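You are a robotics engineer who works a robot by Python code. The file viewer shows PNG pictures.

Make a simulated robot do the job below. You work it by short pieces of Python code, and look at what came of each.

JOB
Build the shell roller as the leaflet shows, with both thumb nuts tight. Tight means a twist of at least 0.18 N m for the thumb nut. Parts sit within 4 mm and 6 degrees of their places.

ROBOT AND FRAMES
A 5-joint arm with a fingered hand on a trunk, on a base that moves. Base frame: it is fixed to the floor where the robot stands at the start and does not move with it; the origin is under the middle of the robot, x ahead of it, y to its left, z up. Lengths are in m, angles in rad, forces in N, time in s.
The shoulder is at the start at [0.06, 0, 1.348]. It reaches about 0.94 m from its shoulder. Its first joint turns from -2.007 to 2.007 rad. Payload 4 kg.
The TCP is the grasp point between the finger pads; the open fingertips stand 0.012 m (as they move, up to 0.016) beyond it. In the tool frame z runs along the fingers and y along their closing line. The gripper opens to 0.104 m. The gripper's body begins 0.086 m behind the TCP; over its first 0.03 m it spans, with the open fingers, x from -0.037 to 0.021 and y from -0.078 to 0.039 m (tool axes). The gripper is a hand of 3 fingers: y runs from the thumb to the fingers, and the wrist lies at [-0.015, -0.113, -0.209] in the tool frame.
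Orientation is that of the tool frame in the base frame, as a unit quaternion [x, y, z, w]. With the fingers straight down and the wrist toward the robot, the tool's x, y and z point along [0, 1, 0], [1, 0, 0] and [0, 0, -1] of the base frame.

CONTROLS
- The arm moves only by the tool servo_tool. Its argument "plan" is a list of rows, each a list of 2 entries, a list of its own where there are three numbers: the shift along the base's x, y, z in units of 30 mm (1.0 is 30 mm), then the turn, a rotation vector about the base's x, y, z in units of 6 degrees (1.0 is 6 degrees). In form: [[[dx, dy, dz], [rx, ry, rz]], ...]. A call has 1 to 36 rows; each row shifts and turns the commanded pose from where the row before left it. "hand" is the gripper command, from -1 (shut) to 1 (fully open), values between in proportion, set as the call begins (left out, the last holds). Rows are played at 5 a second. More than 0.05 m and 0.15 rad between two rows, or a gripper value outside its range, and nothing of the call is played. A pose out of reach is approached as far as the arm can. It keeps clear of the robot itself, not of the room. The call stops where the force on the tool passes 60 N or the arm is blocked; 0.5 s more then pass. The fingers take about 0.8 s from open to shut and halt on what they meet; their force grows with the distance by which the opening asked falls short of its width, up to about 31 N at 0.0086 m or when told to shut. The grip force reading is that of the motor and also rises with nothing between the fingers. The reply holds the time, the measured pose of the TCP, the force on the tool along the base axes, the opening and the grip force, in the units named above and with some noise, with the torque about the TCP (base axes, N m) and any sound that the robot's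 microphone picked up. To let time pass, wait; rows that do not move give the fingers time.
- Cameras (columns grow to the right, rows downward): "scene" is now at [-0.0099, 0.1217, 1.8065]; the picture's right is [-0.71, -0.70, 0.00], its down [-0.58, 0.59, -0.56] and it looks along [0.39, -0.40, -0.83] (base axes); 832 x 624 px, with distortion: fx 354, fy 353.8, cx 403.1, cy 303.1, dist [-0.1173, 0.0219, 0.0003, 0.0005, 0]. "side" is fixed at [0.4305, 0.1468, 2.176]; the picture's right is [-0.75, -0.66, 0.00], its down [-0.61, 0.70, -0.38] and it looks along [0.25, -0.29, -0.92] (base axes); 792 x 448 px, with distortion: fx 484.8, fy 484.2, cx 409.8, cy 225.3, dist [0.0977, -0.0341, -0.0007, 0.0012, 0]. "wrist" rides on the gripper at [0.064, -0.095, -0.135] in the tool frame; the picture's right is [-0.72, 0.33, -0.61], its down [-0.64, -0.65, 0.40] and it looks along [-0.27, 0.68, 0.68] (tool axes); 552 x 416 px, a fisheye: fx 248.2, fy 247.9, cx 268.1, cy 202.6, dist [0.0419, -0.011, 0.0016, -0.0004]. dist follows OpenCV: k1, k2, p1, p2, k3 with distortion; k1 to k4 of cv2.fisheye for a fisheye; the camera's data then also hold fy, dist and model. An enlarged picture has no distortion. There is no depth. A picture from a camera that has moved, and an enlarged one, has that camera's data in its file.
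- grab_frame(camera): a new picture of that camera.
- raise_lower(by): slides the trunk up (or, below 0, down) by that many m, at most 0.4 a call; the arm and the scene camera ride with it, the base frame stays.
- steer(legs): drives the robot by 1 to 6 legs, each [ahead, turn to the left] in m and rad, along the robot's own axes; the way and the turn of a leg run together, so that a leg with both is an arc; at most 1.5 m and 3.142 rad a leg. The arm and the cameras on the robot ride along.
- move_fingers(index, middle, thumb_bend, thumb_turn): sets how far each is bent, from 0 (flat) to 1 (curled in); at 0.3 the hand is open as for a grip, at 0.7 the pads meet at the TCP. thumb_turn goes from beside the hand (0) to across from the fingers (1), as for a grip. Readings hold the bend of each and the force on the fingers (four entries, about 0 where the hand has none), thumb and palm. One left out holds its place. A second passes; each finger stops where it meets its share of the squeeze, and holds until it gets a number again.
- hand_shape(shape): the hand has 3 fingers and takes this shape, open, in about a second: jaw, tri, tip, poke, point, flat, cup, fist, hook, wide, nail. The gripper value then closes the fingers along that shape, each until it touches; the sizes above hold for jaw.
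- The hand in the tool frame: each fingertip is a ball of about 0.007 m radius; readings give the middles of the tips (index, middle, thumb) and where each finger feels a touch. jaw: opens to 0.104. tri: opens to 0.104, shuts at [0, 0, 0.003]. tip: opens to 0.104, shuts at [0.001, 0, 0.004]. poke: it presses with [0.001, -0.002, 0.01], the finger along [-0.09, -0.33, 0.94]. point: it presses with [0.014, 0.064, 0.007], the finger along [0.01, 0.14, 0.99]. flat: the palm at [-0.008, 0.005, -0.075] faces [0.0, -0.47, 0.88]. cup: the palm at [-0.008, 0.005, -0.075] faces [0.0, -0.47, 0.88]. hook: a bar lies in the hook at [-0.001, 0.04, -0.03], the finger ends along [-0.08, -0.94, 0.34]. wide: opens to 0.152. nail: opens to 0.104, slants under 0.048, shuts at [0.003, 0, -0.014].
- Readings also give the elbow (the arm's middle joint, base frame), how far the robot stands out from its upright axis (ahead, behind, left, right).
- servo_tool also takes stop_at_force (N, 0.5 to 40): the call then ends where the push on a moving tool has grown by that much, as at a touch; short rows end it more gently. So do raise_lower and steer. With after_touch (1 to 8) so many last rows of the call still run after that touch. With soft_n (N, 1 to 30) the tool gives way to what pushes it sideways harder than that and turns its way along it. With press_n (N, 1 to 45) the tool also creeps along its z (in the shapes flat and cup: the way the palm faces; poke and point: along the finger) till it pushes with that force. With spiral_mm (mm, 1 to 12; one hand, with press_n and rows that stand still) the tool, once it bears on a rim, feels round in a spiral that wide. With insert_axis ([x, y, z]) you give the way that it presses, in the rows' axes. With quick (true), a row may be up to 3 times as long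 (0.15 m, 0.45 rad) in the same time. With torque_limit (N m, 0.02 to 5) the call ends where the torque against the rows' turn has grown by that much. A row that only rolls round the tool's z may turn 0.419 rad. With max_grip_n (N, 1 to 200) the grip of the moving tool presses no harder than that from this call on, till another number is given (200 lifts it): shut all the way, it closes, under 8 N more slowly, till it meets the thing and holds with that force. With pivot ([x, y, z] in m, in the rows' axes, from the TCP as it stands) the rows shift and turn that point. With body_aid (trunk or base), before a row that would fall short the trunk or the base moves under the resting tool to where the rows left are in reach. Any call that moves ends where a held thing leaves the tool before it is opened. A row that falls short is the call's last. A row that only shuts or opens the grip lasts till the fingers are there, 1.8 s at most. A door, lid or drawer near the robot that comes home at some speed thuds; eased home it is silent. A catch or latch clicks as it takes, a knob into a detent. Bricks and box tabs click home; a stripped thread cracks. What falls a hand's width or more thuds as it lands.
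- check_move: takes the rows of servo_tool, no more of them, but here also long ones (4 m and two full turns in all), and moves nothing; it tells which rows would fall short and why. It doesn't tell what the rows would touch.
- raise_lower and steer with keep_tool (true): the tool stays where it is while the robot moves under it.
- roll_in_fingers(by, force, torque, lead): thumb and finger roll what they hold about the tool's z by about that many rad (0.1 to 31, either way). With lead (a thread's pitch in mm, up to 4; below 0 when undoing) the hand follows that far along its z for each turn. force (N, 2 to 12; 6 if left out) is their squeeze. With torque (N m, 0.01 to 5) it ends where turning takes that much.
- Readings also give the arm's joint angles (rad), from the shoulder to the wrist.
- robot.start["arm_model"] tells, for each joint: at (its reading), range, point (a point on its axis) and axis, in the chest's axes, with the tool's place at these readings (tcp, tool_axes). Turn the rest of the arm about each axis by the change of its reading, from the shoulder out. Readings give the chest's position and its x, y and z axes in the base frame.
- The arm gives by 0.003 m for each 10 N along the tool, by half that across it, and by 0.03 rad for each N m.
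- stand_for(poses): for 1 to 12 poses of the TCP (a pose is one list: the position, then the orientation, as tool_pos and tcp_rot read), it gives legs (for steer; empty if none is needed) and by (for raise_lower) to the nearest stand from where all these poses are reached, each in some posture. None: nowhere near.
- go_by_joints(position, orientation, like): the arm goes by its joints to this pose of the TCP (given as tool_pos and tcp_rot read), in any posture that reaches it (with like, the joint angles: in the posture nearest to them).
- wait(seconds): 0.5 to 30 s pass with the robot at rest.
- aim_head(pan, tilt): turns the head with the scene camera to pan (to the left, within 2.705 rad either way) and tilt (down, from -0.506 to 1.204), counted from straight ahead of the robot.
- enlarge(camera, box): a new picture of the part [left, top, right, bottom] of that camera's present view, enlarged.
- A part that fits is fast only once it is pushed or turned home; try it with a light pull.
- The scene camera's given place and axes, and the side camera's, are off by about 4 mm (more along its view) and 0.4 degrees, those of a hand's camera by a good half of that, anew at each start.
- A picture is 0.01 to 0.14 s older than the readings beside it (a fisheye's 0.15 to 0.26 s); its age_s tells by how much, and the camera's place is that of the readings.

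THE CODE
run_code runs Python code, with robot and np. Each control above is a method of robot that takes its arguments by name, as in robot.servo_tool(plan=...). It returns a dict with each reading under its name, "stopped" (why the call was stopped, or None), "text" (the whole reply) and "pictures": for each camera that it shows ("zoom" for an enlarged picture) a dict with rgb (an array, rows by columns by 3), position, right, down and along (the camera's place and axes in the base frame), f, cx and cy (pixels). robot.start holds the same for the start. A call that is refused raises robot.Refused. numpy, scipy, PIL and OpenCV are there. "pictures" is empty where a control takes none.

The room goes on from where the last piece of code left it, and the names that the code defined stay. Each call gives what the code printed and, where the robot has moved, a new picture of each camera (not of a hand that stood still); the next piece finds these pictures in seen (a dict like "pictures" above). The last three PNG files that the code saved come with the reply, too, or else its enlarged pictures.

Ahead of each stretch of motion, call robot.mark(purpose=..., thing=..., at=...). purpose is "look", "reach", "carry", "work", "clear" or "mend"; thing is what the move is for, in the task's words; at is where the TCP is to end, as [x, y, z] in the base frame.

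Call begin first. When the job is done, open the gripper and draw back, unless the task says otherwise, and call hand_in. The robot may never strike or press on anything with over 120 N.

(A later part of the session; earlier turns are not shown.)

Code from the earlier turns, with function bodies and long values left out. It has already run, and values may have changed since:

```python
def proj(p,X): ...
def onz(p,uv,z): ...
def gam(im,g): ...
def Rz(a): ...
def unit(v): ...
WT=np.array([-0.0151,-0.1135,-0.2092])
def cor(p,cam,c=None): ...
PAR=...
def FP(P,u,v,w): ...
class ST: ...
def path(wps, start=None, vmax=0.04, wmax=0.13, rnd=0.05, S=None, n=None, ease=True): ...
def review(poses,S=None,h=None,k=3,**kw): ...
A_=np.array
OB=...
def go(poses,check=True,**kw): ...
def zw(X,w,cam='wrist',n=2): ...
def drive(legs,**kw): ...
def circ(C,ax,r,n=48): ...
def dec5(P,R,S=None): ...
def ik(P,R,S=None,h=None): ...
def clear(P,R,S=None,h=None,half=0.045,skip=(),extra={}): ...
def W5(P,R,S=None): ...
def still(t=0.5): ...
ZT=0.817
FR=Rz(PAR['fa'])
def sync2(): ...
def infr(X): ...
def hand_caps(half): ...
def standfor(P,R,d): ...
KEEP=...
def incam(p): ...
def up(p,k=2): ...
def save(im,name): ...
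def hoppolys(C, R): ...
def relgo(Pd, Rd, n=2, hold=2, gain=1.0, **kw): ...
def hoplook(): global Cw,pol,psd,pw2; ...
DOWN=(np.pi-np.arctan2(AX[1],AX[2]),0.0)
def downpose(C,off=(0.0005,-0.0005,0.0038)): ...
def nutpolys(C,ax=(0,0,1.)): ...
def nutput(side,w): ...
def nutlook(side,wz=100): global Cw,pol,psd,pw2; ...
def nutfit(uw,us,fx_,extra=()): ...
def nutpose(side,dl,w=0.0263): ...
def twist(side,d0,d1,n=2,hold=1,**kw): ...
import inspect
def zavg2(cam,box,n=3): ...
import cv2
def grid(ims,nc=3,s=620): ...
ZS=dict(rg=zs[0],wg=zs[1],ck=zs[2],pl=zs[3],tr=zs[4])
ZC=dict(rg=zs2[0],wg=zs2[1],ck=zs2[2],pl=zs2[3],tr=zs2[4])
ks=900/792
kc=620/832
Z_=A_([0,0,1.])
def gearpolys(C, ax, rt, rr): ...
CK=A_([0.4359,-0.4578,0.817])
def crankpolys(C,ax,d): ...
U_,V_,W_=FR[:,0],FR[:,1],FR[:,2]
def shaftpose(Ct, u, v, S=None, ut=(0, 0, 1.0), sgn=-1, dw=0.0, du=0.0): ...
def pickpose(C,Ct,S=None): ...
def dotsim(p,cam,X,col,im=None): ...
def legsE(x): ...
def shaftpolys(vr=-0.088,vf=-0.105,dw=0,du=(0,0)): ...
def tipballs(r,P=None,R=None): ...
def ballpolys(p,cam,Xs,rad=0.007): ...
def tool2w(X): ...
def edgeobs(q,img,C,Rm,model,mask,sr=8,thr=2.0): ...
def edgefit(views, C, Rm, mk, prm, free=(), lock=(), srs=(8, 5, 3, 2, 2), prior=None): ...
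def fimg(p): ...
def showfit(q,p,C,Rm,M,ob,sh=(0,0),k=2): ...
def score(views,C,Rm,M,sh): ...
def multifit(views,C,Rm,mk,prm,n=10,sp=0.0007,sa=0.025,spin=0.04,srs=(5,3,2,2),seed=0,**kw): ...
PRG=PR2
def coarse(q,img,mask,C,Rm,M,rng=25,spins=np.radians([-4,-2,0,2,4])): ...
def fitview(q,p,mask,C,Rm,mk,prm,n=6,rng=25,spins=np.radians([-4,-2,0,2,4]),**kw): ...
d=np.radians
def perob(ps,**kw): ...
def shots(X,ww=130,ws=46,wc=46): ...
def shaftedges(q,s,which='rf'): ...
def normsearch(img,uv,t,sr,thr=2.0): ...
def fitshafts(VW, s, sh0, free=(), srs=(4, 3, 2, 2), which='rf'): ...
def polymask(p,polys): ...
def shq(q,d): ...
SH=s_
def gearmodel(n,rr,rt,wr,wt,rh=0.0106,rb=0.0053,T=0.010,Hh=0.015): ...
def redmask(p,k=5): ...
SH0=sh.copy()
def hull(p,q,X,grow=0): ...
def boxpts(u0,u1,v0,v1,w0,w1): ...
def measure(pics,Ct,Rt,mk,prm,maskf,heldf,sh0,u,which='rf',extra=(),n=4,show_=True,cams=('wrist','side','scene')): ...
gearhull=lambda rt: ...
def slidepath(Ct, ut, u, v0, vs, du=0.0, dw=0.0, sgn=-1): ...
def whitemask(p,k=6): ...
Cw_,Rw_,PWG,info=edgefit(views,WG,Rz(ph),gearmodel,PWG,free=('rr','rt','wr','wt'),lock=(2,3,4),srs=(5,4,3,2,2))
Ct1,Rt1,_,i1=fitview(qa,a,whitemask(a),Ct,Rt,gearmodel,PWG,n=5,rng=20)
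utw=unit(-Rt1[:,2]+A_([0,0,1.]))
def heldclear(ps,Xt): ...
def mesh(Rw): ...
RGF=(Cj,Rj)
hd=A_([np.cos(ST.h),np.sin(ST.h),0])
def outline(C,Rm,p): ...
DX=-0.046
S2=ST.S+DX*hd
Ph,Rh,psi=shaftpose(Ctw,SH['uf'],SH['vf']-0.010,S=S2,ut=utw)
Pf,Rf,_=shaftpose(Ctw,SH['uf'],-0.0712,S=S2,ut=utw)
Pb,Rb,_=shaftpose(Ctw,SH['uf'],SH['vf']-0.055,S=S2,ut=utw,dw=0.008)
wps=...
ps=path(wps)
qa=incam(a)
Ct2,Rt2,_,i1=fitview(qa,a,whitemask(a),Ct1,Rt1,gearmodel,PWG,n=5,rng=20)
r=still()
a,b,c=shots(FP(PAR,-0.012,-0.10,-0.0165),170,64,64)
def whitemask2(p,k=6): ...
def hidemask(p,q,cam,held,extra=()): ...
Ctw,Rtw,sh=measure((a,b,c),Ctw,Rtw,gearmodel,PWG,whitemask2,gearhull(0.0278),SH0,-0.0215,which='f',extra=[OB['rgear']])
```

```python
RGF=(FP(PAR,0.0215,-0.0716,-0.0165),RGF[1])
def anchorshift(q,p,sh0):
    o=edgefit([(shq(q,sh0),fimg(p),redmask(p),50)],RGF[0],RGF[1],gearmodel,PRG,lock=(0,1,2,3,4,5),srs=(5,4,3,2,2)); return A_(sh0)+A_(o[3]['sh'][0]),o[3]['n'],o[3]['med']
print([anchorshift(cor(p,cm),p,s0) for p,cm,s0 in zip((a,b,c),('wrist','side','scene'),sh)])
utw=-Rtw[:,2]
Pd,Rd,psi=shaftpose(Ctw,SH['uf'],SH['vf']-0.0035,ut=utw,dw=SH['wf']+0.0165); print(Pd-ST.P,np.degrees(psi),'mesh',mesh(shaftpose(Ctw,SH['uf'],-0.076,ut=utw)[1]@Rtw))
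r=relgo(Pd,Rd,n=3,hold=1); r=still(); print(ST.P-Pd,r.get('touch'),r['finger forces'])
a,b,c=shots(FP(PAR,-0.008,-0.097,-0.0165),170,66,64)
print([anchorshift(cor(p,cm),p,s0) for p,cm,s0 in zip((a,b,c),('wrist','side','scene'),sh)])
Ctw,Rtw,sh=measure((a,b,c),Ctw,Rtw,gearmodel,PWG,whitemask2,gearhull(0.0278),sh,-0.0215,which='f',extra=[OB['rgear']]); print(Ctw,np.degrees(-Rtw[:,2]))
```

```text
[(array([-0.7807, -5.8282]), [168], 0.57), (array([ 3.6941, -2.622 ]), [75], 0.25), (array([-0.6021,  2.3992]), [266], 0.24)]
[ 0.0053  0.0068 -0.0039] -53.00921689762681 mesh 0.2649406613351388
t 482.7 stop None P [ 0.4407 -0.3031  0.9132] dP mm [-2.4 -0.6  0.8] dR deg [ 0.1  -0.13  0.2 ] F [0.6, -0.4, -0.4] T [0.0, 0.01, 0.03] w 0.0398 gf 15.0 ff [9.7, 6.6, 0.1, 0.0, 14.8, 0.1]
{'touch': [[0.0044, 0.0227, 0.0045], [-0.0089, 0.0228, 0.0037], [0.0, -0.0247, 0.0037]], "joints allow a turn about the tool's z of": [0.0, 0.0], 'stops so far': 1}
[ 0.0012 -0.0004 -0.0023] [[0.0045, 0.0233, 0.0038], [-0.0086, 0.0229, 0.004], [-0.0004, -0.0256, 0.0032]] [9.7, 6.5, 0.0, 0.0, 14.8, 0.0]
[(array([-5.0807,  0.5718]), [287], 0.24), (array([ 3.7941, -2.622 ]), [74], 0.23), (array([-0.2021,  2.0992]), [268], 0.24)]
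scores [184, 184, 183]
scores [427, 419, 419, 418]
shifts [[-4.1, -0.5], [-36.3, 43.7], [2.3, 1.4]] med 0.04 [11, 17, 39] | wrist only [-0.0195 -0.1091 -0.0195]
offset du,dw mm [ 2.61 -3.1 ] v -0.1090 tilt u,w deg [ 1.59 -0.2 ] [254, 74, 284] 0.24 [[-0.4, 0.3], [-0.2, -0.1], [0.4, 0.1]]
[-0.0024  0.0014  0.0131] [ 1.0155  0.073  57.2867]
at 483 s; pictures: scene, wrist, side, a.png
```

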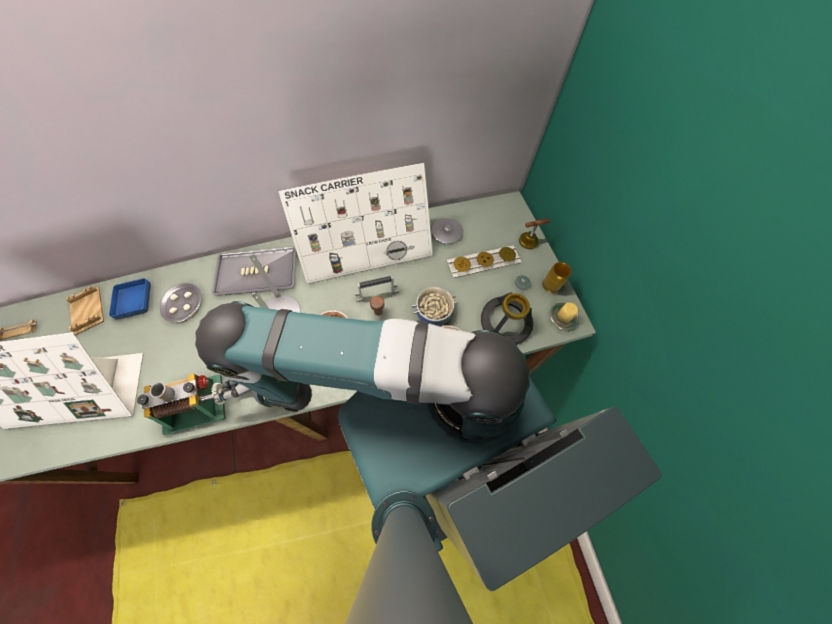

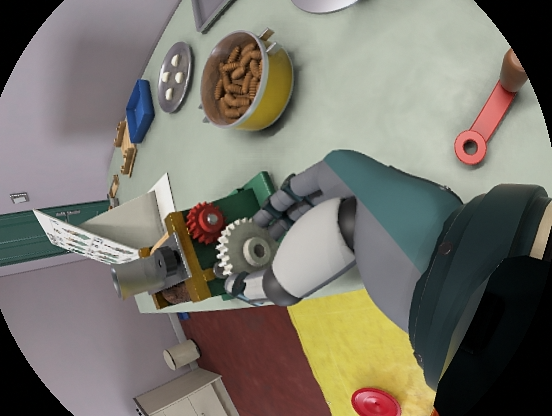

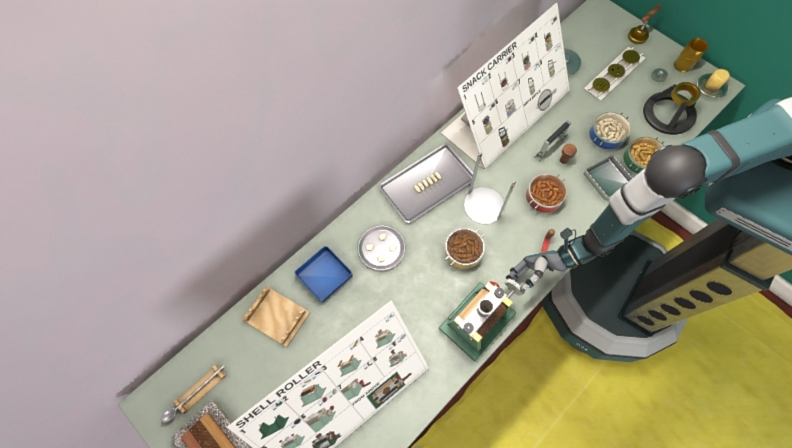

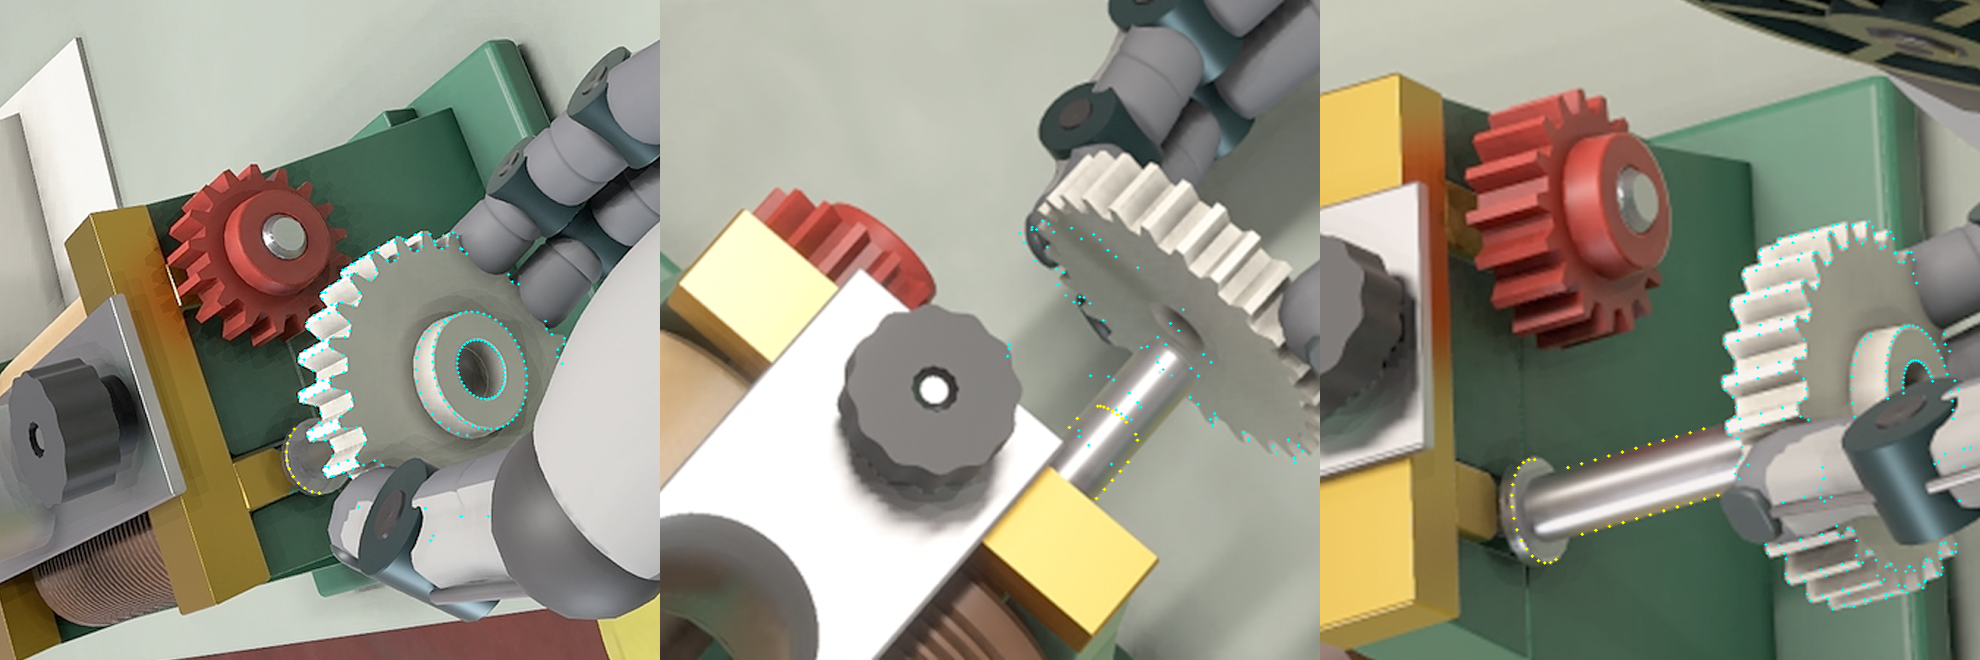

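```python
def measure2(pics,Ct,Rt,mk,prm,maskf,sh,u=-0.0215,n=5,ctr=-0.095,spins=np.radians([-3,-1.5,0,1.5,3]),al=0.3):
    cams=('wrist','side','scene'); Cw,Rw=tool2w(Ct),ST.R@Rt; qs=[shq(cor(p,cm),s_) for p,cm,s_ in zip(pics,cams,sh)]
    Ca,Ra,_,ia=fitview(qs[0],pics[0],maskf(pics[0]),Cw,Rw,mk,prm,n=4,rng=14,spins=spins)
    vw=[(q,fimg(p),maskf(p),al) for q,p in zip(qs,pics)]
    Cj,Rj,_,ij=multifit(vw,Ca,Ra,mk,prm,n=n,sp=0.0005,sa=0.012,spin=0.01,srs=(5,3,2,2))
    k='r' if u>0 else 'f'; f=infr(Cj); print('wrist only',infr(Ca).round(4),np.degrees(FR.T@-Ra[:,2])[[0,2]].round(2))
    print('offset du,dw mm',np.round([(f[0]-SH['u'+k])*1e3,(f[2]-SH['w'+k])*1e3],2),'v %.4f'%f[1],'tilt u,w deg',np.degrees(FR.T@-Rj[:,2])[[0,2]].round(2),ij['n'],ij['med'],ij['sh'])
    M=mk(**prm); ims=[]
    for k,(q,p) in enumerate(zip(qs,pics)):
        im=showfit(q,p,Cj,Rj,M,ij['vs'][k],ij['sh'][k]); uv=(proj(q,shaftedges(q,SH,'f')[0])+0.5)*2-0.5
        for x,y in uv: cv2.circle(im,(int(x*16),int(y*16)),20,(255,255,0),-1,cv2.LINE_AA,4)
        cx,cy=(proj(q,FP(PAR,-0.015,ctr,-0.0165))*2).astype(int); s=min(400,im.shape[0]//2); x0=np.clip(cx-s,0,im.shape[1]-2*s); y0=np.clip(cy-s,0,im.shape[0]-2*s); ims.append(im[y0:y0+2*s,x0:x0+2*s])
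    save(grid(ims,3,660),'a.png')
    return ST.R.T@(Cj-ST.P),ST.R.T@Rj
sh=A_([[-4.5,0.0],[3.0,-1.3],[2.3,1.4]])
Ctw,Rtw=measure2((a,b,c),Ctw,Rtw,gearmodel,PWG,whitemask2,sh); print(Ctw,np.degrees(-Rtw[:,2]),'spin vs pick',np.degrees(np.arctan2((Rt1.T@Rtw)[1,0],(Rt1.T@Rtw)[0,0])))
for v in(-0.082,-0.0712):
    P_,R_,psi=shaftpose(Ctw,SH['uf'],v,ut=-Rtw[:,2]); f=infr(P_+R_@A_(ST.r['fingertips'][0])); print(v,np.degrees(psi),'mesh',mesh(R_@Rtw),'index to red axis',np.hypot(f[0]-0.0215,f[2]+0.0165))
print('now',mesh(ST.R@Rtw),np.degrees(dec5(ST.P,ST.R)),ST.S)
```

```text
scores [184, 184, 184, 183]
scores [608, 608, 605, 603, 591]
wrist only [-0.0194 -0.1092 -0.0196] [ 1.39 -0.03]
offset du,dw mm [ 2.59 -2.86] v -0.1093 tilt u,w deg [ 1.54 -0.09] [256, 274, 284] 0.21 [[0.0, -0.1], [0.2, -1.5], [-0.3, 0.6]]
[-0.0022  0.0012  0.0128] [ 1.051  -0.0415 57.2861] spin vs pick -0.3994393164658125
-0.082 -52.842213120431666 mesh 0.7068270594619257 index to red axis 0.027768753199126542
-0.0712 -53.73461950101414 mesh 0.6423754875309697 index to red axis 0.028173086626530036
now 0.7172487475287141 [ 62.9871 119.2913 136.2367  -0.4663] [ 0.1898 -0.8217  1.3475]
at 483 s; pictures: a.png
```

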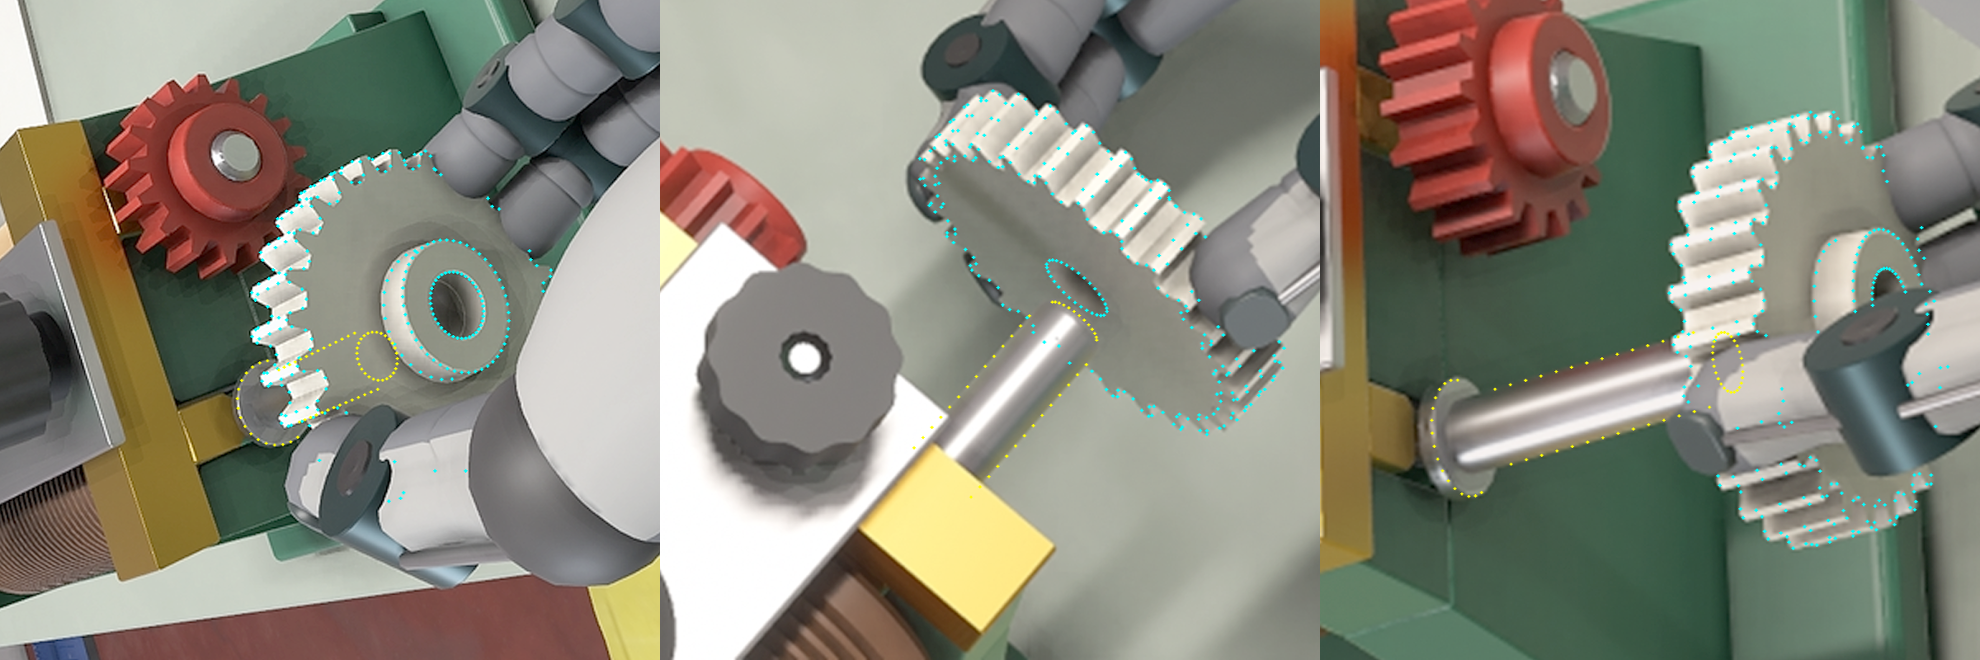

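```python
utw=unit(-Rtw[:,2]-np.radians(0.6)*(ST.R.T@U_))
Pd,Rd,psi=shaftpose(Ctw,SH['uf'],SH['vf']-0.0025,ut=utw,dw=SH['wf']+0.0165); print(Pd-ST.P,np.degrees(psi),'mesh',mesh(shaftpose(Ctw,SH['uf'],-0.076,ut=utw)[1]@Rtw))
r=relgo(Pd,Rd,n=2,hold=1); r=still(); print(ST.P-Pd,r.get('touch'),r['finger forces'])
a,b,c=shots(FP(PAR,-0.008,-0.097,-0.0165),170,66,64)
an=[anchorshift(cor(p,cm),p,s0) for p,cm,s0 in zip((a,b,c),('wrist','side','scene'),sh)]; print(an)
sh=A_([an[0][0]+[0.6,-0.6],[3.0,-1.3],an[2][0]+[2.5,-0.7]])
Ctw,Rtw=measure2((a,b,c),Ctw,Rtw,gearmodel,PWG,whitemask2,sh); print(Ctw,np.degrees(-Rtw[:,2]),'mesh now',mesh(ST.R@Rtw))
```

```text
[-0.0023  0.0025  0.0029] -51.97989703497185 mesh 0.5751577923392261
t 484.0 stop None P [ 0.4387 -0.2999  0.9149] dP mm [-2.1  0.1 -0.3] dR deg [-0.03  0.43 -0.1 ] F [0.1, -0.7, -0.8] T [0.01, -0.02, -0.03] w 0.0398 gf 14.8 ff [9.6, 6.5, 0.0, 0.1, 14.8, 0.0]
{'touch': [[0.005, 0.023, 0.0049], [-0.0083, 0.0227, 0.0045], [-0.0001, -0.025, 0.0034]], "joints allow a turn about the tool's z of": [0.0, 0.0], 'stops so far': 1}
[ 0.0001  0.0008 -0.0009] [[0.0046, 0.0226, 0.0037], [-0.0097, 0.0233, 0.0034], [-0.0007, -0.0246, 0.0029]] [9.7, 6.5, 0.1, 0.0, 14.8, 0.0]
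[(array([-5.1, -0.1]), [290], 0.24), (array([ 3.8, -2.6]), [75], 0.24), (array([-0.1,  2.5]), [267], 0.24)]
scores [185, 184, 184, 183]
scores [604, 603, 603, 603, 559]
wrist only [-0.0225 -0.1071 -0.0174] [ 0.89 -0.25]
offset du,dw mm [-0.51 -0.61] v -0.1071 tilt u,w deg [ 0.94 -0.2 ] [248, 273, 285] 0.2 [[0.1, -0.2], [0.2, -0.9], [-0.9, 1.2]]
[-0.0026  0.0006  0.0118] [ 1.1654  0.0012 57.2839] mesh now 0.7503638484361943
at 485 s; pictures: scene, wrist, side, a.png
```

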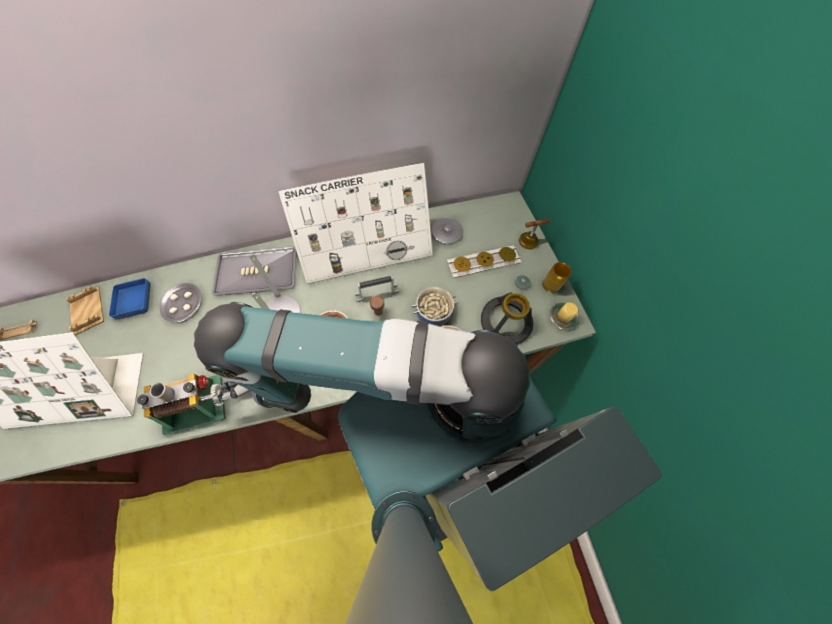

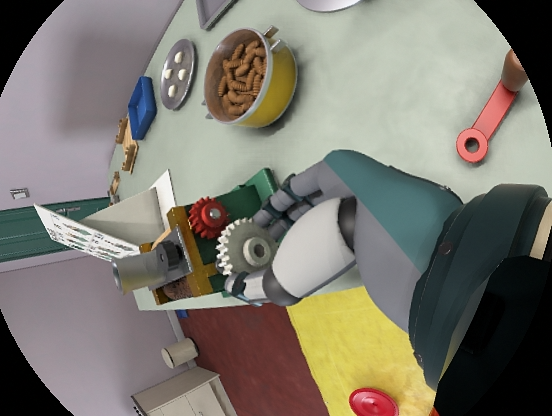

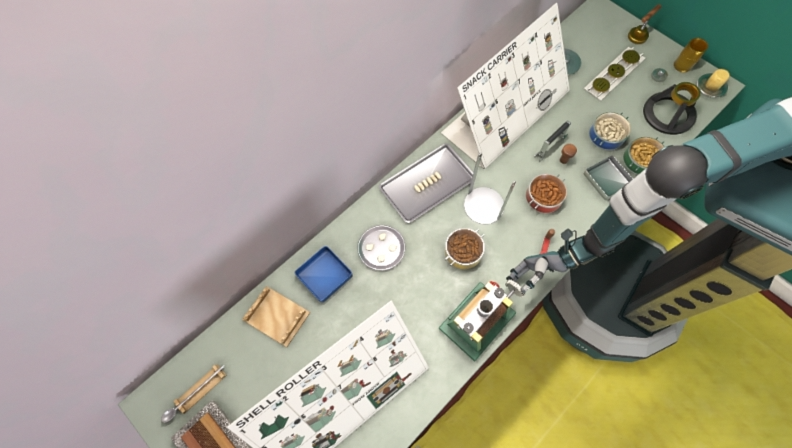

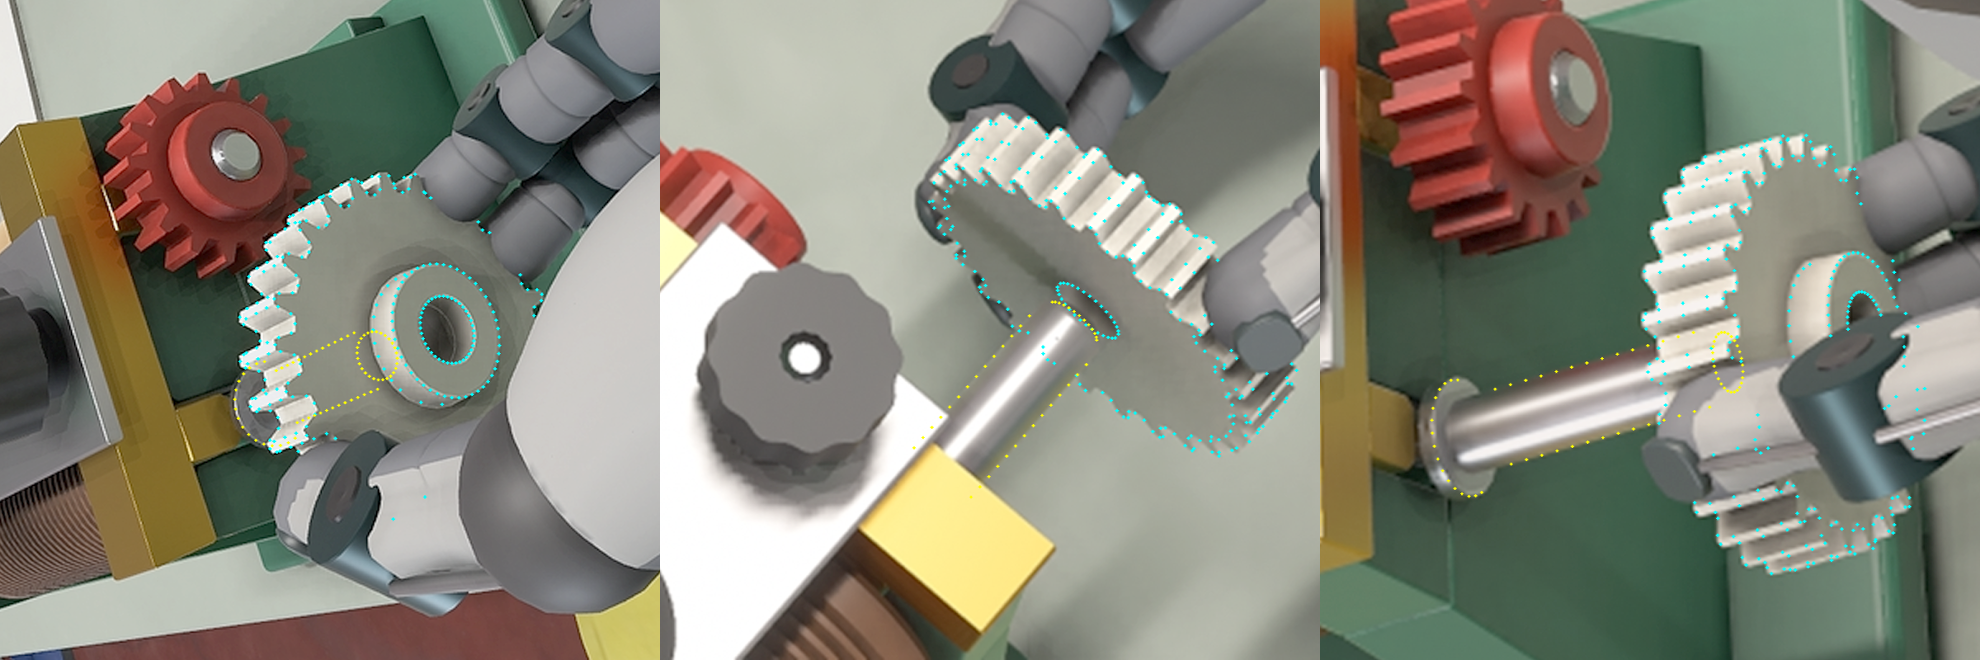

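```python
utw=unit(-Rtw[:,2]-np.radians(0.7)*(ST.R.T@U_))
Pf=shaftpose(Ctw,SH['uf'],-0.0708,ut=utw)[0]
robot.mark(purpose='work',thing='big white gear',at=[float(x) for x in Pf])
vs=list(np.arange(-0.106,-0.1005,0.0012))+list(np.arange(-0.099,-0.0735,0.0025))+list(np.arange(-0.0725,-0.0668,0.0011))
ps=slidepath(Ctw,utw,SH['uf'],None,vs,du=-0.0001,dw=SH['wf']+0.0165-0.0001)
r=go(ps,stop_at_force=4.0); print(infr(tool2w(Ctw)),r.get('touch'),r['finger forces'],r.get('heard'))
a,b,c=shots(FP(PAR,-0.004,-0.085,-0.0165),170,66,64)
save(grid([up(a)['rgb'],up(b)['rgb'][:,345:1239],up(c)['rgb'][:,205:1459]],3,660),'b.png')
```

```text
t 489.2 stop stopped in row 21: the force on the tool changed by as much as was asked; the commanded pose now lies on the row's line, as far along as the tool got P [ 0.4413 -0.2633  0.9168] dP mm [-1.5 -3.3  1.2] dR deg [-0.01 -0.28 -0.13] F [-0.7, -2.6, -1.1] T [0.05, -0.03, 0.03] w 0.0419 gf 14.9 ff [10.0, 5.7, 0.0, 0.1, 14.9, 0.0]
{'touch': [[0.0059, 0.023, 0.0042], [-0.0082, 0.0234, 0.0032], [-0.0003, -0.0246, 0.0027]], "joints allow a turn about the tool's z of": [0.0, 0.0], 'heard': 'snap', 'stops so far': 1, 'stopped in row 21': "the force on the tool changed by as much as was asked; the commanded pose now lies on the row's line, as far along as the tool got"}
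[-0.0215 -0.0704 -0.0153] [[0.0059, 0.023, 0.0042], [-0.0082, 0.0234, 0.0032], [-0.0003, -0.0246, 0.0027]] [10.0, 5.7, 0.0, 0.1, 14.9, 0.0] snap
at 489 s; pictures: scene, wrist, side, b.png
```

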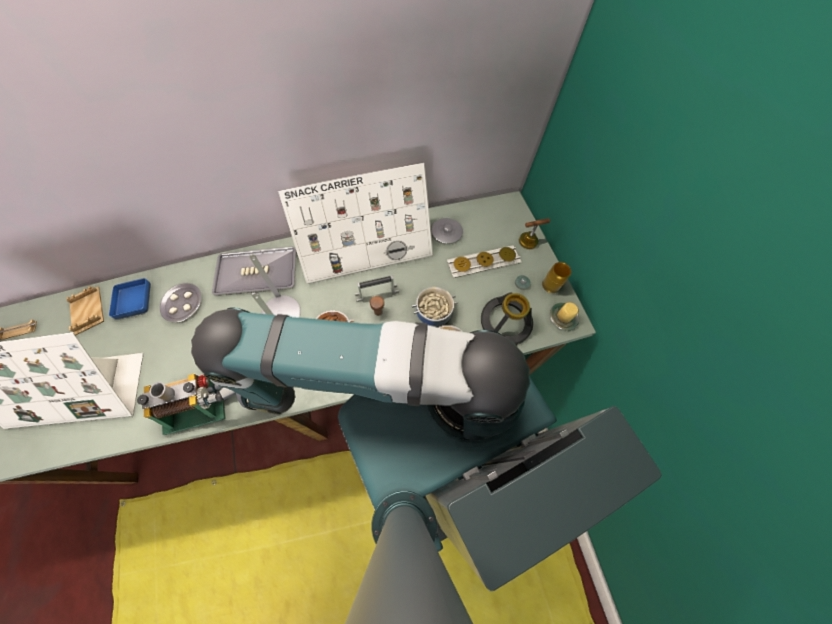

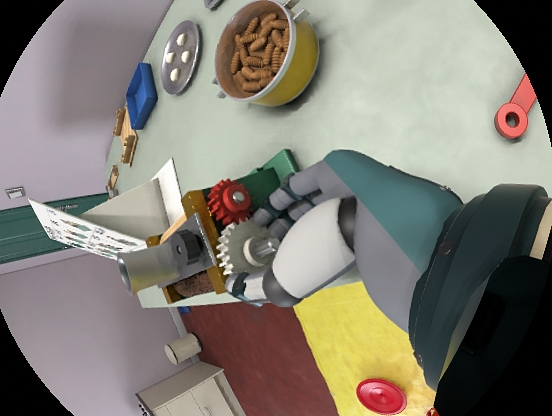

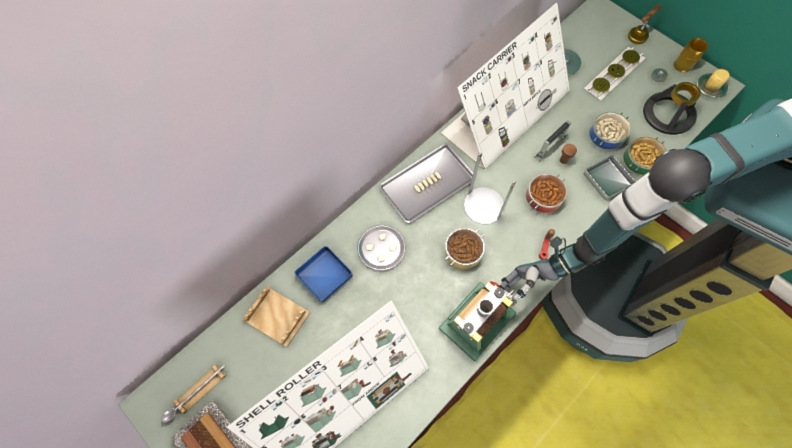

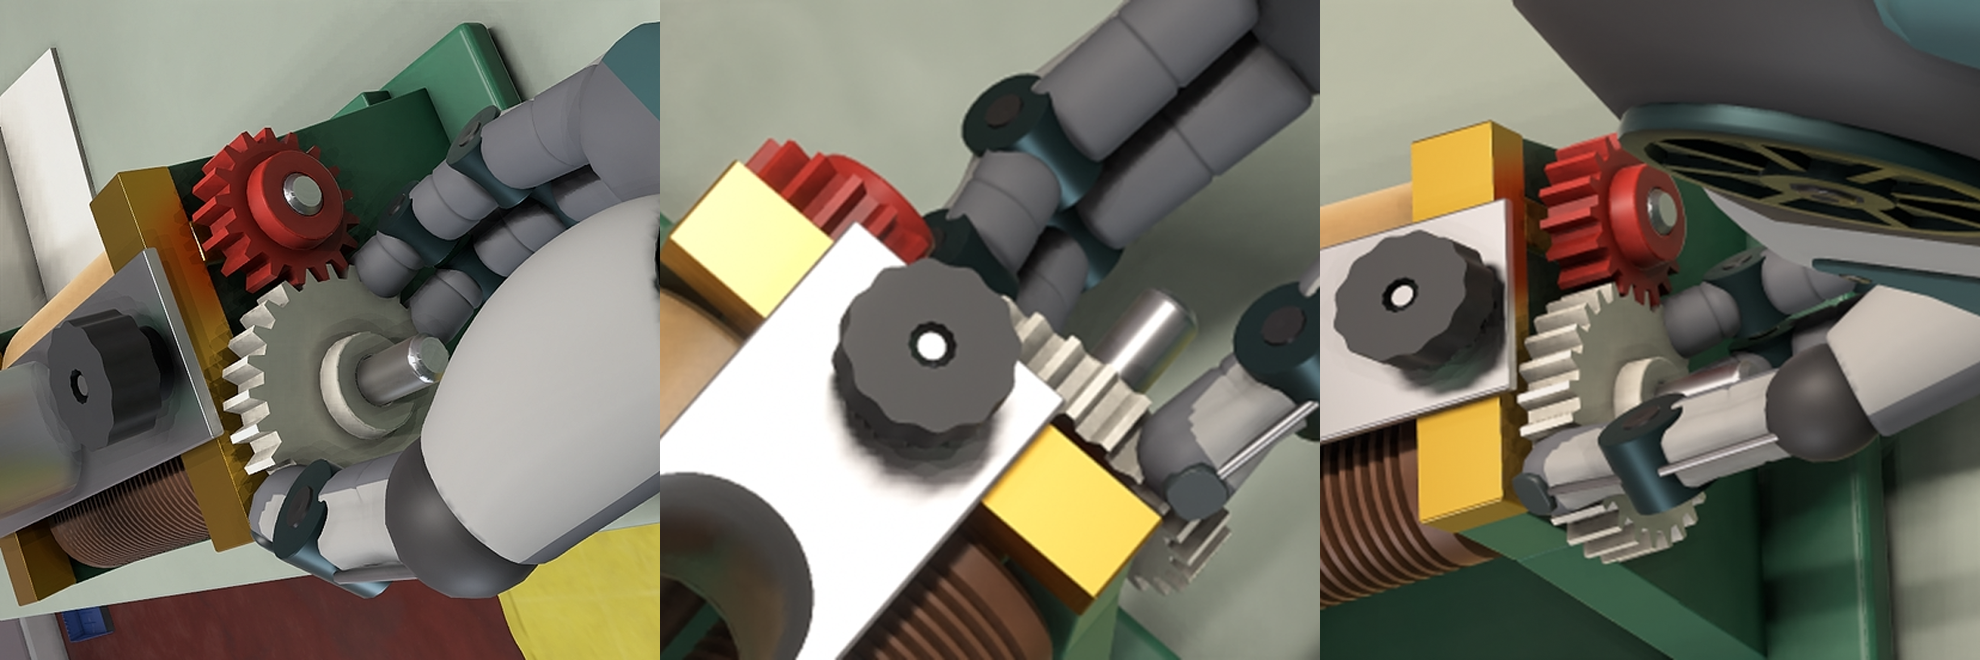

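```python
WGF=(tool2w(Ctw),ST.R@Rtw); print('mesh',mesh(WGF[1]))
OB['wgear']=np.vstack([circ(FP(PAR,-0.022,v,-0.0167),V_,r_,20) for v,r_ in[(-0.0706,0.0278),(-0.0806,0.0278),(-0.0856,0.0105)]])
Ck=A_([-0.002,0.0,0.016])
def crankput(Ct,psi,v,yaw=0.0):
    y=np.cos(psi)*U_+np.sin(psi)*W_; R=Rz(yaw)@np.c_[np.cross(y,V_),y,V_]; C=FP(PAR,SH['uf'],v,SH['wf']); return C-R@Ct,R
for psi in [0,10,15,20,25]:
    P_,R_=crankput(Ck,d(psi),-0.086)
    for dd in [0.28,0.4]:
        Sxy,az=standfor(P_,R_,dd); S=np.r_[Sxy,1.348]; azp=np.degrees(np.arctan2(CK[1]-S[1],CK[0]-S[0]))
        print(psi,dd,S.round(3),'az_i %.1f az_pick %.1f delta %.1f'%(np.degrees(az),azp,azp-22.6),np.degrees(ik(P_,R_,S,0)[0]).round(0),'W',(P_+R_@WT).round(3),[c_ for c_ in clear(P_,R_,S,0,half=0.02,skip=('crankh',))[:6] if c_[1] in('table','pots')])
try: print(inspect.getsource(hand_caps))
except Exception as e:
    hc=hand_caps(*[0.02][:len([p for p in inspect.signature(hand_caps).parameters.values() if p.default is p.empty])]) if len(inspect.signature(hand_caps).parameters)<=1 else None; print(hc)
```

```text
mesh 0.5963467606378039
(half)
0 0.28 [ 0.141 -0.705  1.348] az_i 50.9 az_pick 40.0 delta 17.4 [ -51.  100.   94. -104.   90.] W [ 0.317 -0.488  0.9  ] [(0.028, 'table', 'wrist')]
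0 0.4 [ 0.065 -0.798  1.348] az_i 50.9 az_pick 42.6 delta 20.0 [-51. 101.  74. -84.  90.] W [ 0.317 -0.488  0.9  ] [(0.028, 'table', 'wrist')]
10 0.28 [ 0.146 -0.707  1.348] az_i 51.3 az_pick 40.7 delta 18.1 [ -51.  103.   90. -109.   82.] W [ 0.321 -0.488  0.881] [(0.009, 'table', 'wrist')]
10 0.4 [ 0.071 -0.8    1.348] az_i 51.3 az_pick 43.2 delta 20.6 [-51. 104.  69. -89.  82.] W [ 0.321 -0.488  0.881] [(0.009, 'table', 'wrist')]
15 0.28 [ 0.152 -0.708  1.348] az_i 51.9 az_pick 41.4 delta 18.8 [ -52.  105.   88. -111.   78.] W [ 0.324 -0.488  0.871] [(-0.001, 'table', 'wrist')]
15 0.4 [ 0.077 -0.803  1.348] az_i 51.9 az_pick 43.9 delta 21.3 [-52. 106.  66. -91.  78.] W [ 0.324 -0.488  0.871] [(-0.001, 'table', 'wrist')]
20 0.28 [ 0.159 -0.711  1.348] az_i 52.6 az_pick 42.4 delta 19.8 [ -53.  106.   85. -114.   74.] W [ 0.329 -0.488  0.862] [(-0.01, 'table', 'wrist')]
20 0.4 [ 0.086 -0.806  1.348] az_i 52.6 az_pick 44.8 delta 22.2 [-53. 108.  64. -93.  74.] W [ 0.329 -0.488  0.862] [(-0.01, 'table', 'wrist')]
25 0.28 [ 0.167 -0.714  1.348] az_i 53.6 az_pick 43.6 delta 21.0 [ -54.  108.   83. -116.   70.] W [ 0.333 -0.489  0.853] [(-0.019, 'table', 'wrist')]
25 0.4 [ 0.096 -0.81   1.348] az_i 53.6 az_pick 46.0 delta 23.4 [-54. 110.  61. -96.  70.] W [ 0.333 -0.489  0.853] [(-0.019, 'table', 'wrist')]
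at 489 s; pictures: none, as the robot has not moved
```

```python
zt=zw(A_((0.437,-0.79,0.83)),80,'side',4); zp=zw(A_((0.574,-0.766,0.85)),50,'side',3); zpc=zw(A_((0.574,-0.766,0.85)),50,'scene',3)
def rrect(a,b,rc,n=6):
    o=[]
    for k,(sx,sy) in enumerate([(1,1),(-1,1),(-1,-1),(1,-1)]):
        for t in np.linspace(0,np.pi/2,n)+k*np.pi/2: o.append([sx*(a-rc)+rc*np.cos(t),sy*(b-rc)+rc*np.sin(t)])
    return A_(o+o[:1])
def traypolys(C,Rm,a,b,h,rc=0.006):
    o=rrect(a,b,rc); return [C+np.c_[o,np.full(len(o),z)]@Rm.T for z in(0,h)]
qs=cor(ZS['tr'],'side'); qc=cor(ZC['tr'],'scene')
for h in[0.022,0.026,0.03]:
    Xs=onz(qs,A_([(499,36),(248,178),(466,447),(726,297)])/ks,ZT+h); print(h,Xs[:,:2].round(4).tolist(),[round(float(np.linalg.norm(Xs[i]-Xs[i-1])),4) for i in range(4)], onz(qc,A_([(1003-620,565-467),(1117-620,828-467),(882-620,864-467)])/kc,ZT+h)[:,:2].round(4).tolist())
save(up(zt)['rgb'],'a.png'); save(up(ZC['tr'])['rgb'],'b.png'); save(gam(up(KEEP['tray_w'])['rgb'],0.8),'c.png')
```

```text
0.022 [[0.4681, -0.8617], [0.5001, -0.7665], [0.3983, -0.7312], [0.3652, -0.8279]] [0.1083, 0.1004, 0.1077, 0.1022] [[0.504, -0.7661], [0.4693, -0.8617], [0.3685, -0.8265]]
0.026 [[0.468, -0.8587], [0.4999, -0.7638], [0.3984, -0.7286], [0.3654, -0.825]] [0.108, 0.1001, 0.1074, 0.1019] [[0.5014, -0.7648], [0.4668, -0.86], [0.3664, -0.8249]]
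0.03 [[0.4679, -0.8556], [0.4996, -0.7611], [0.3985, -0.726], [0.3656, -0.8221]] [0.1076, 0.0998, 0.107, 0.1016] [[0.4987, -0.7634], [0.4643, -0.8583], [0.3643, -0.8233]]
at 489 s; pictures: a.png, b.png, c.png
```

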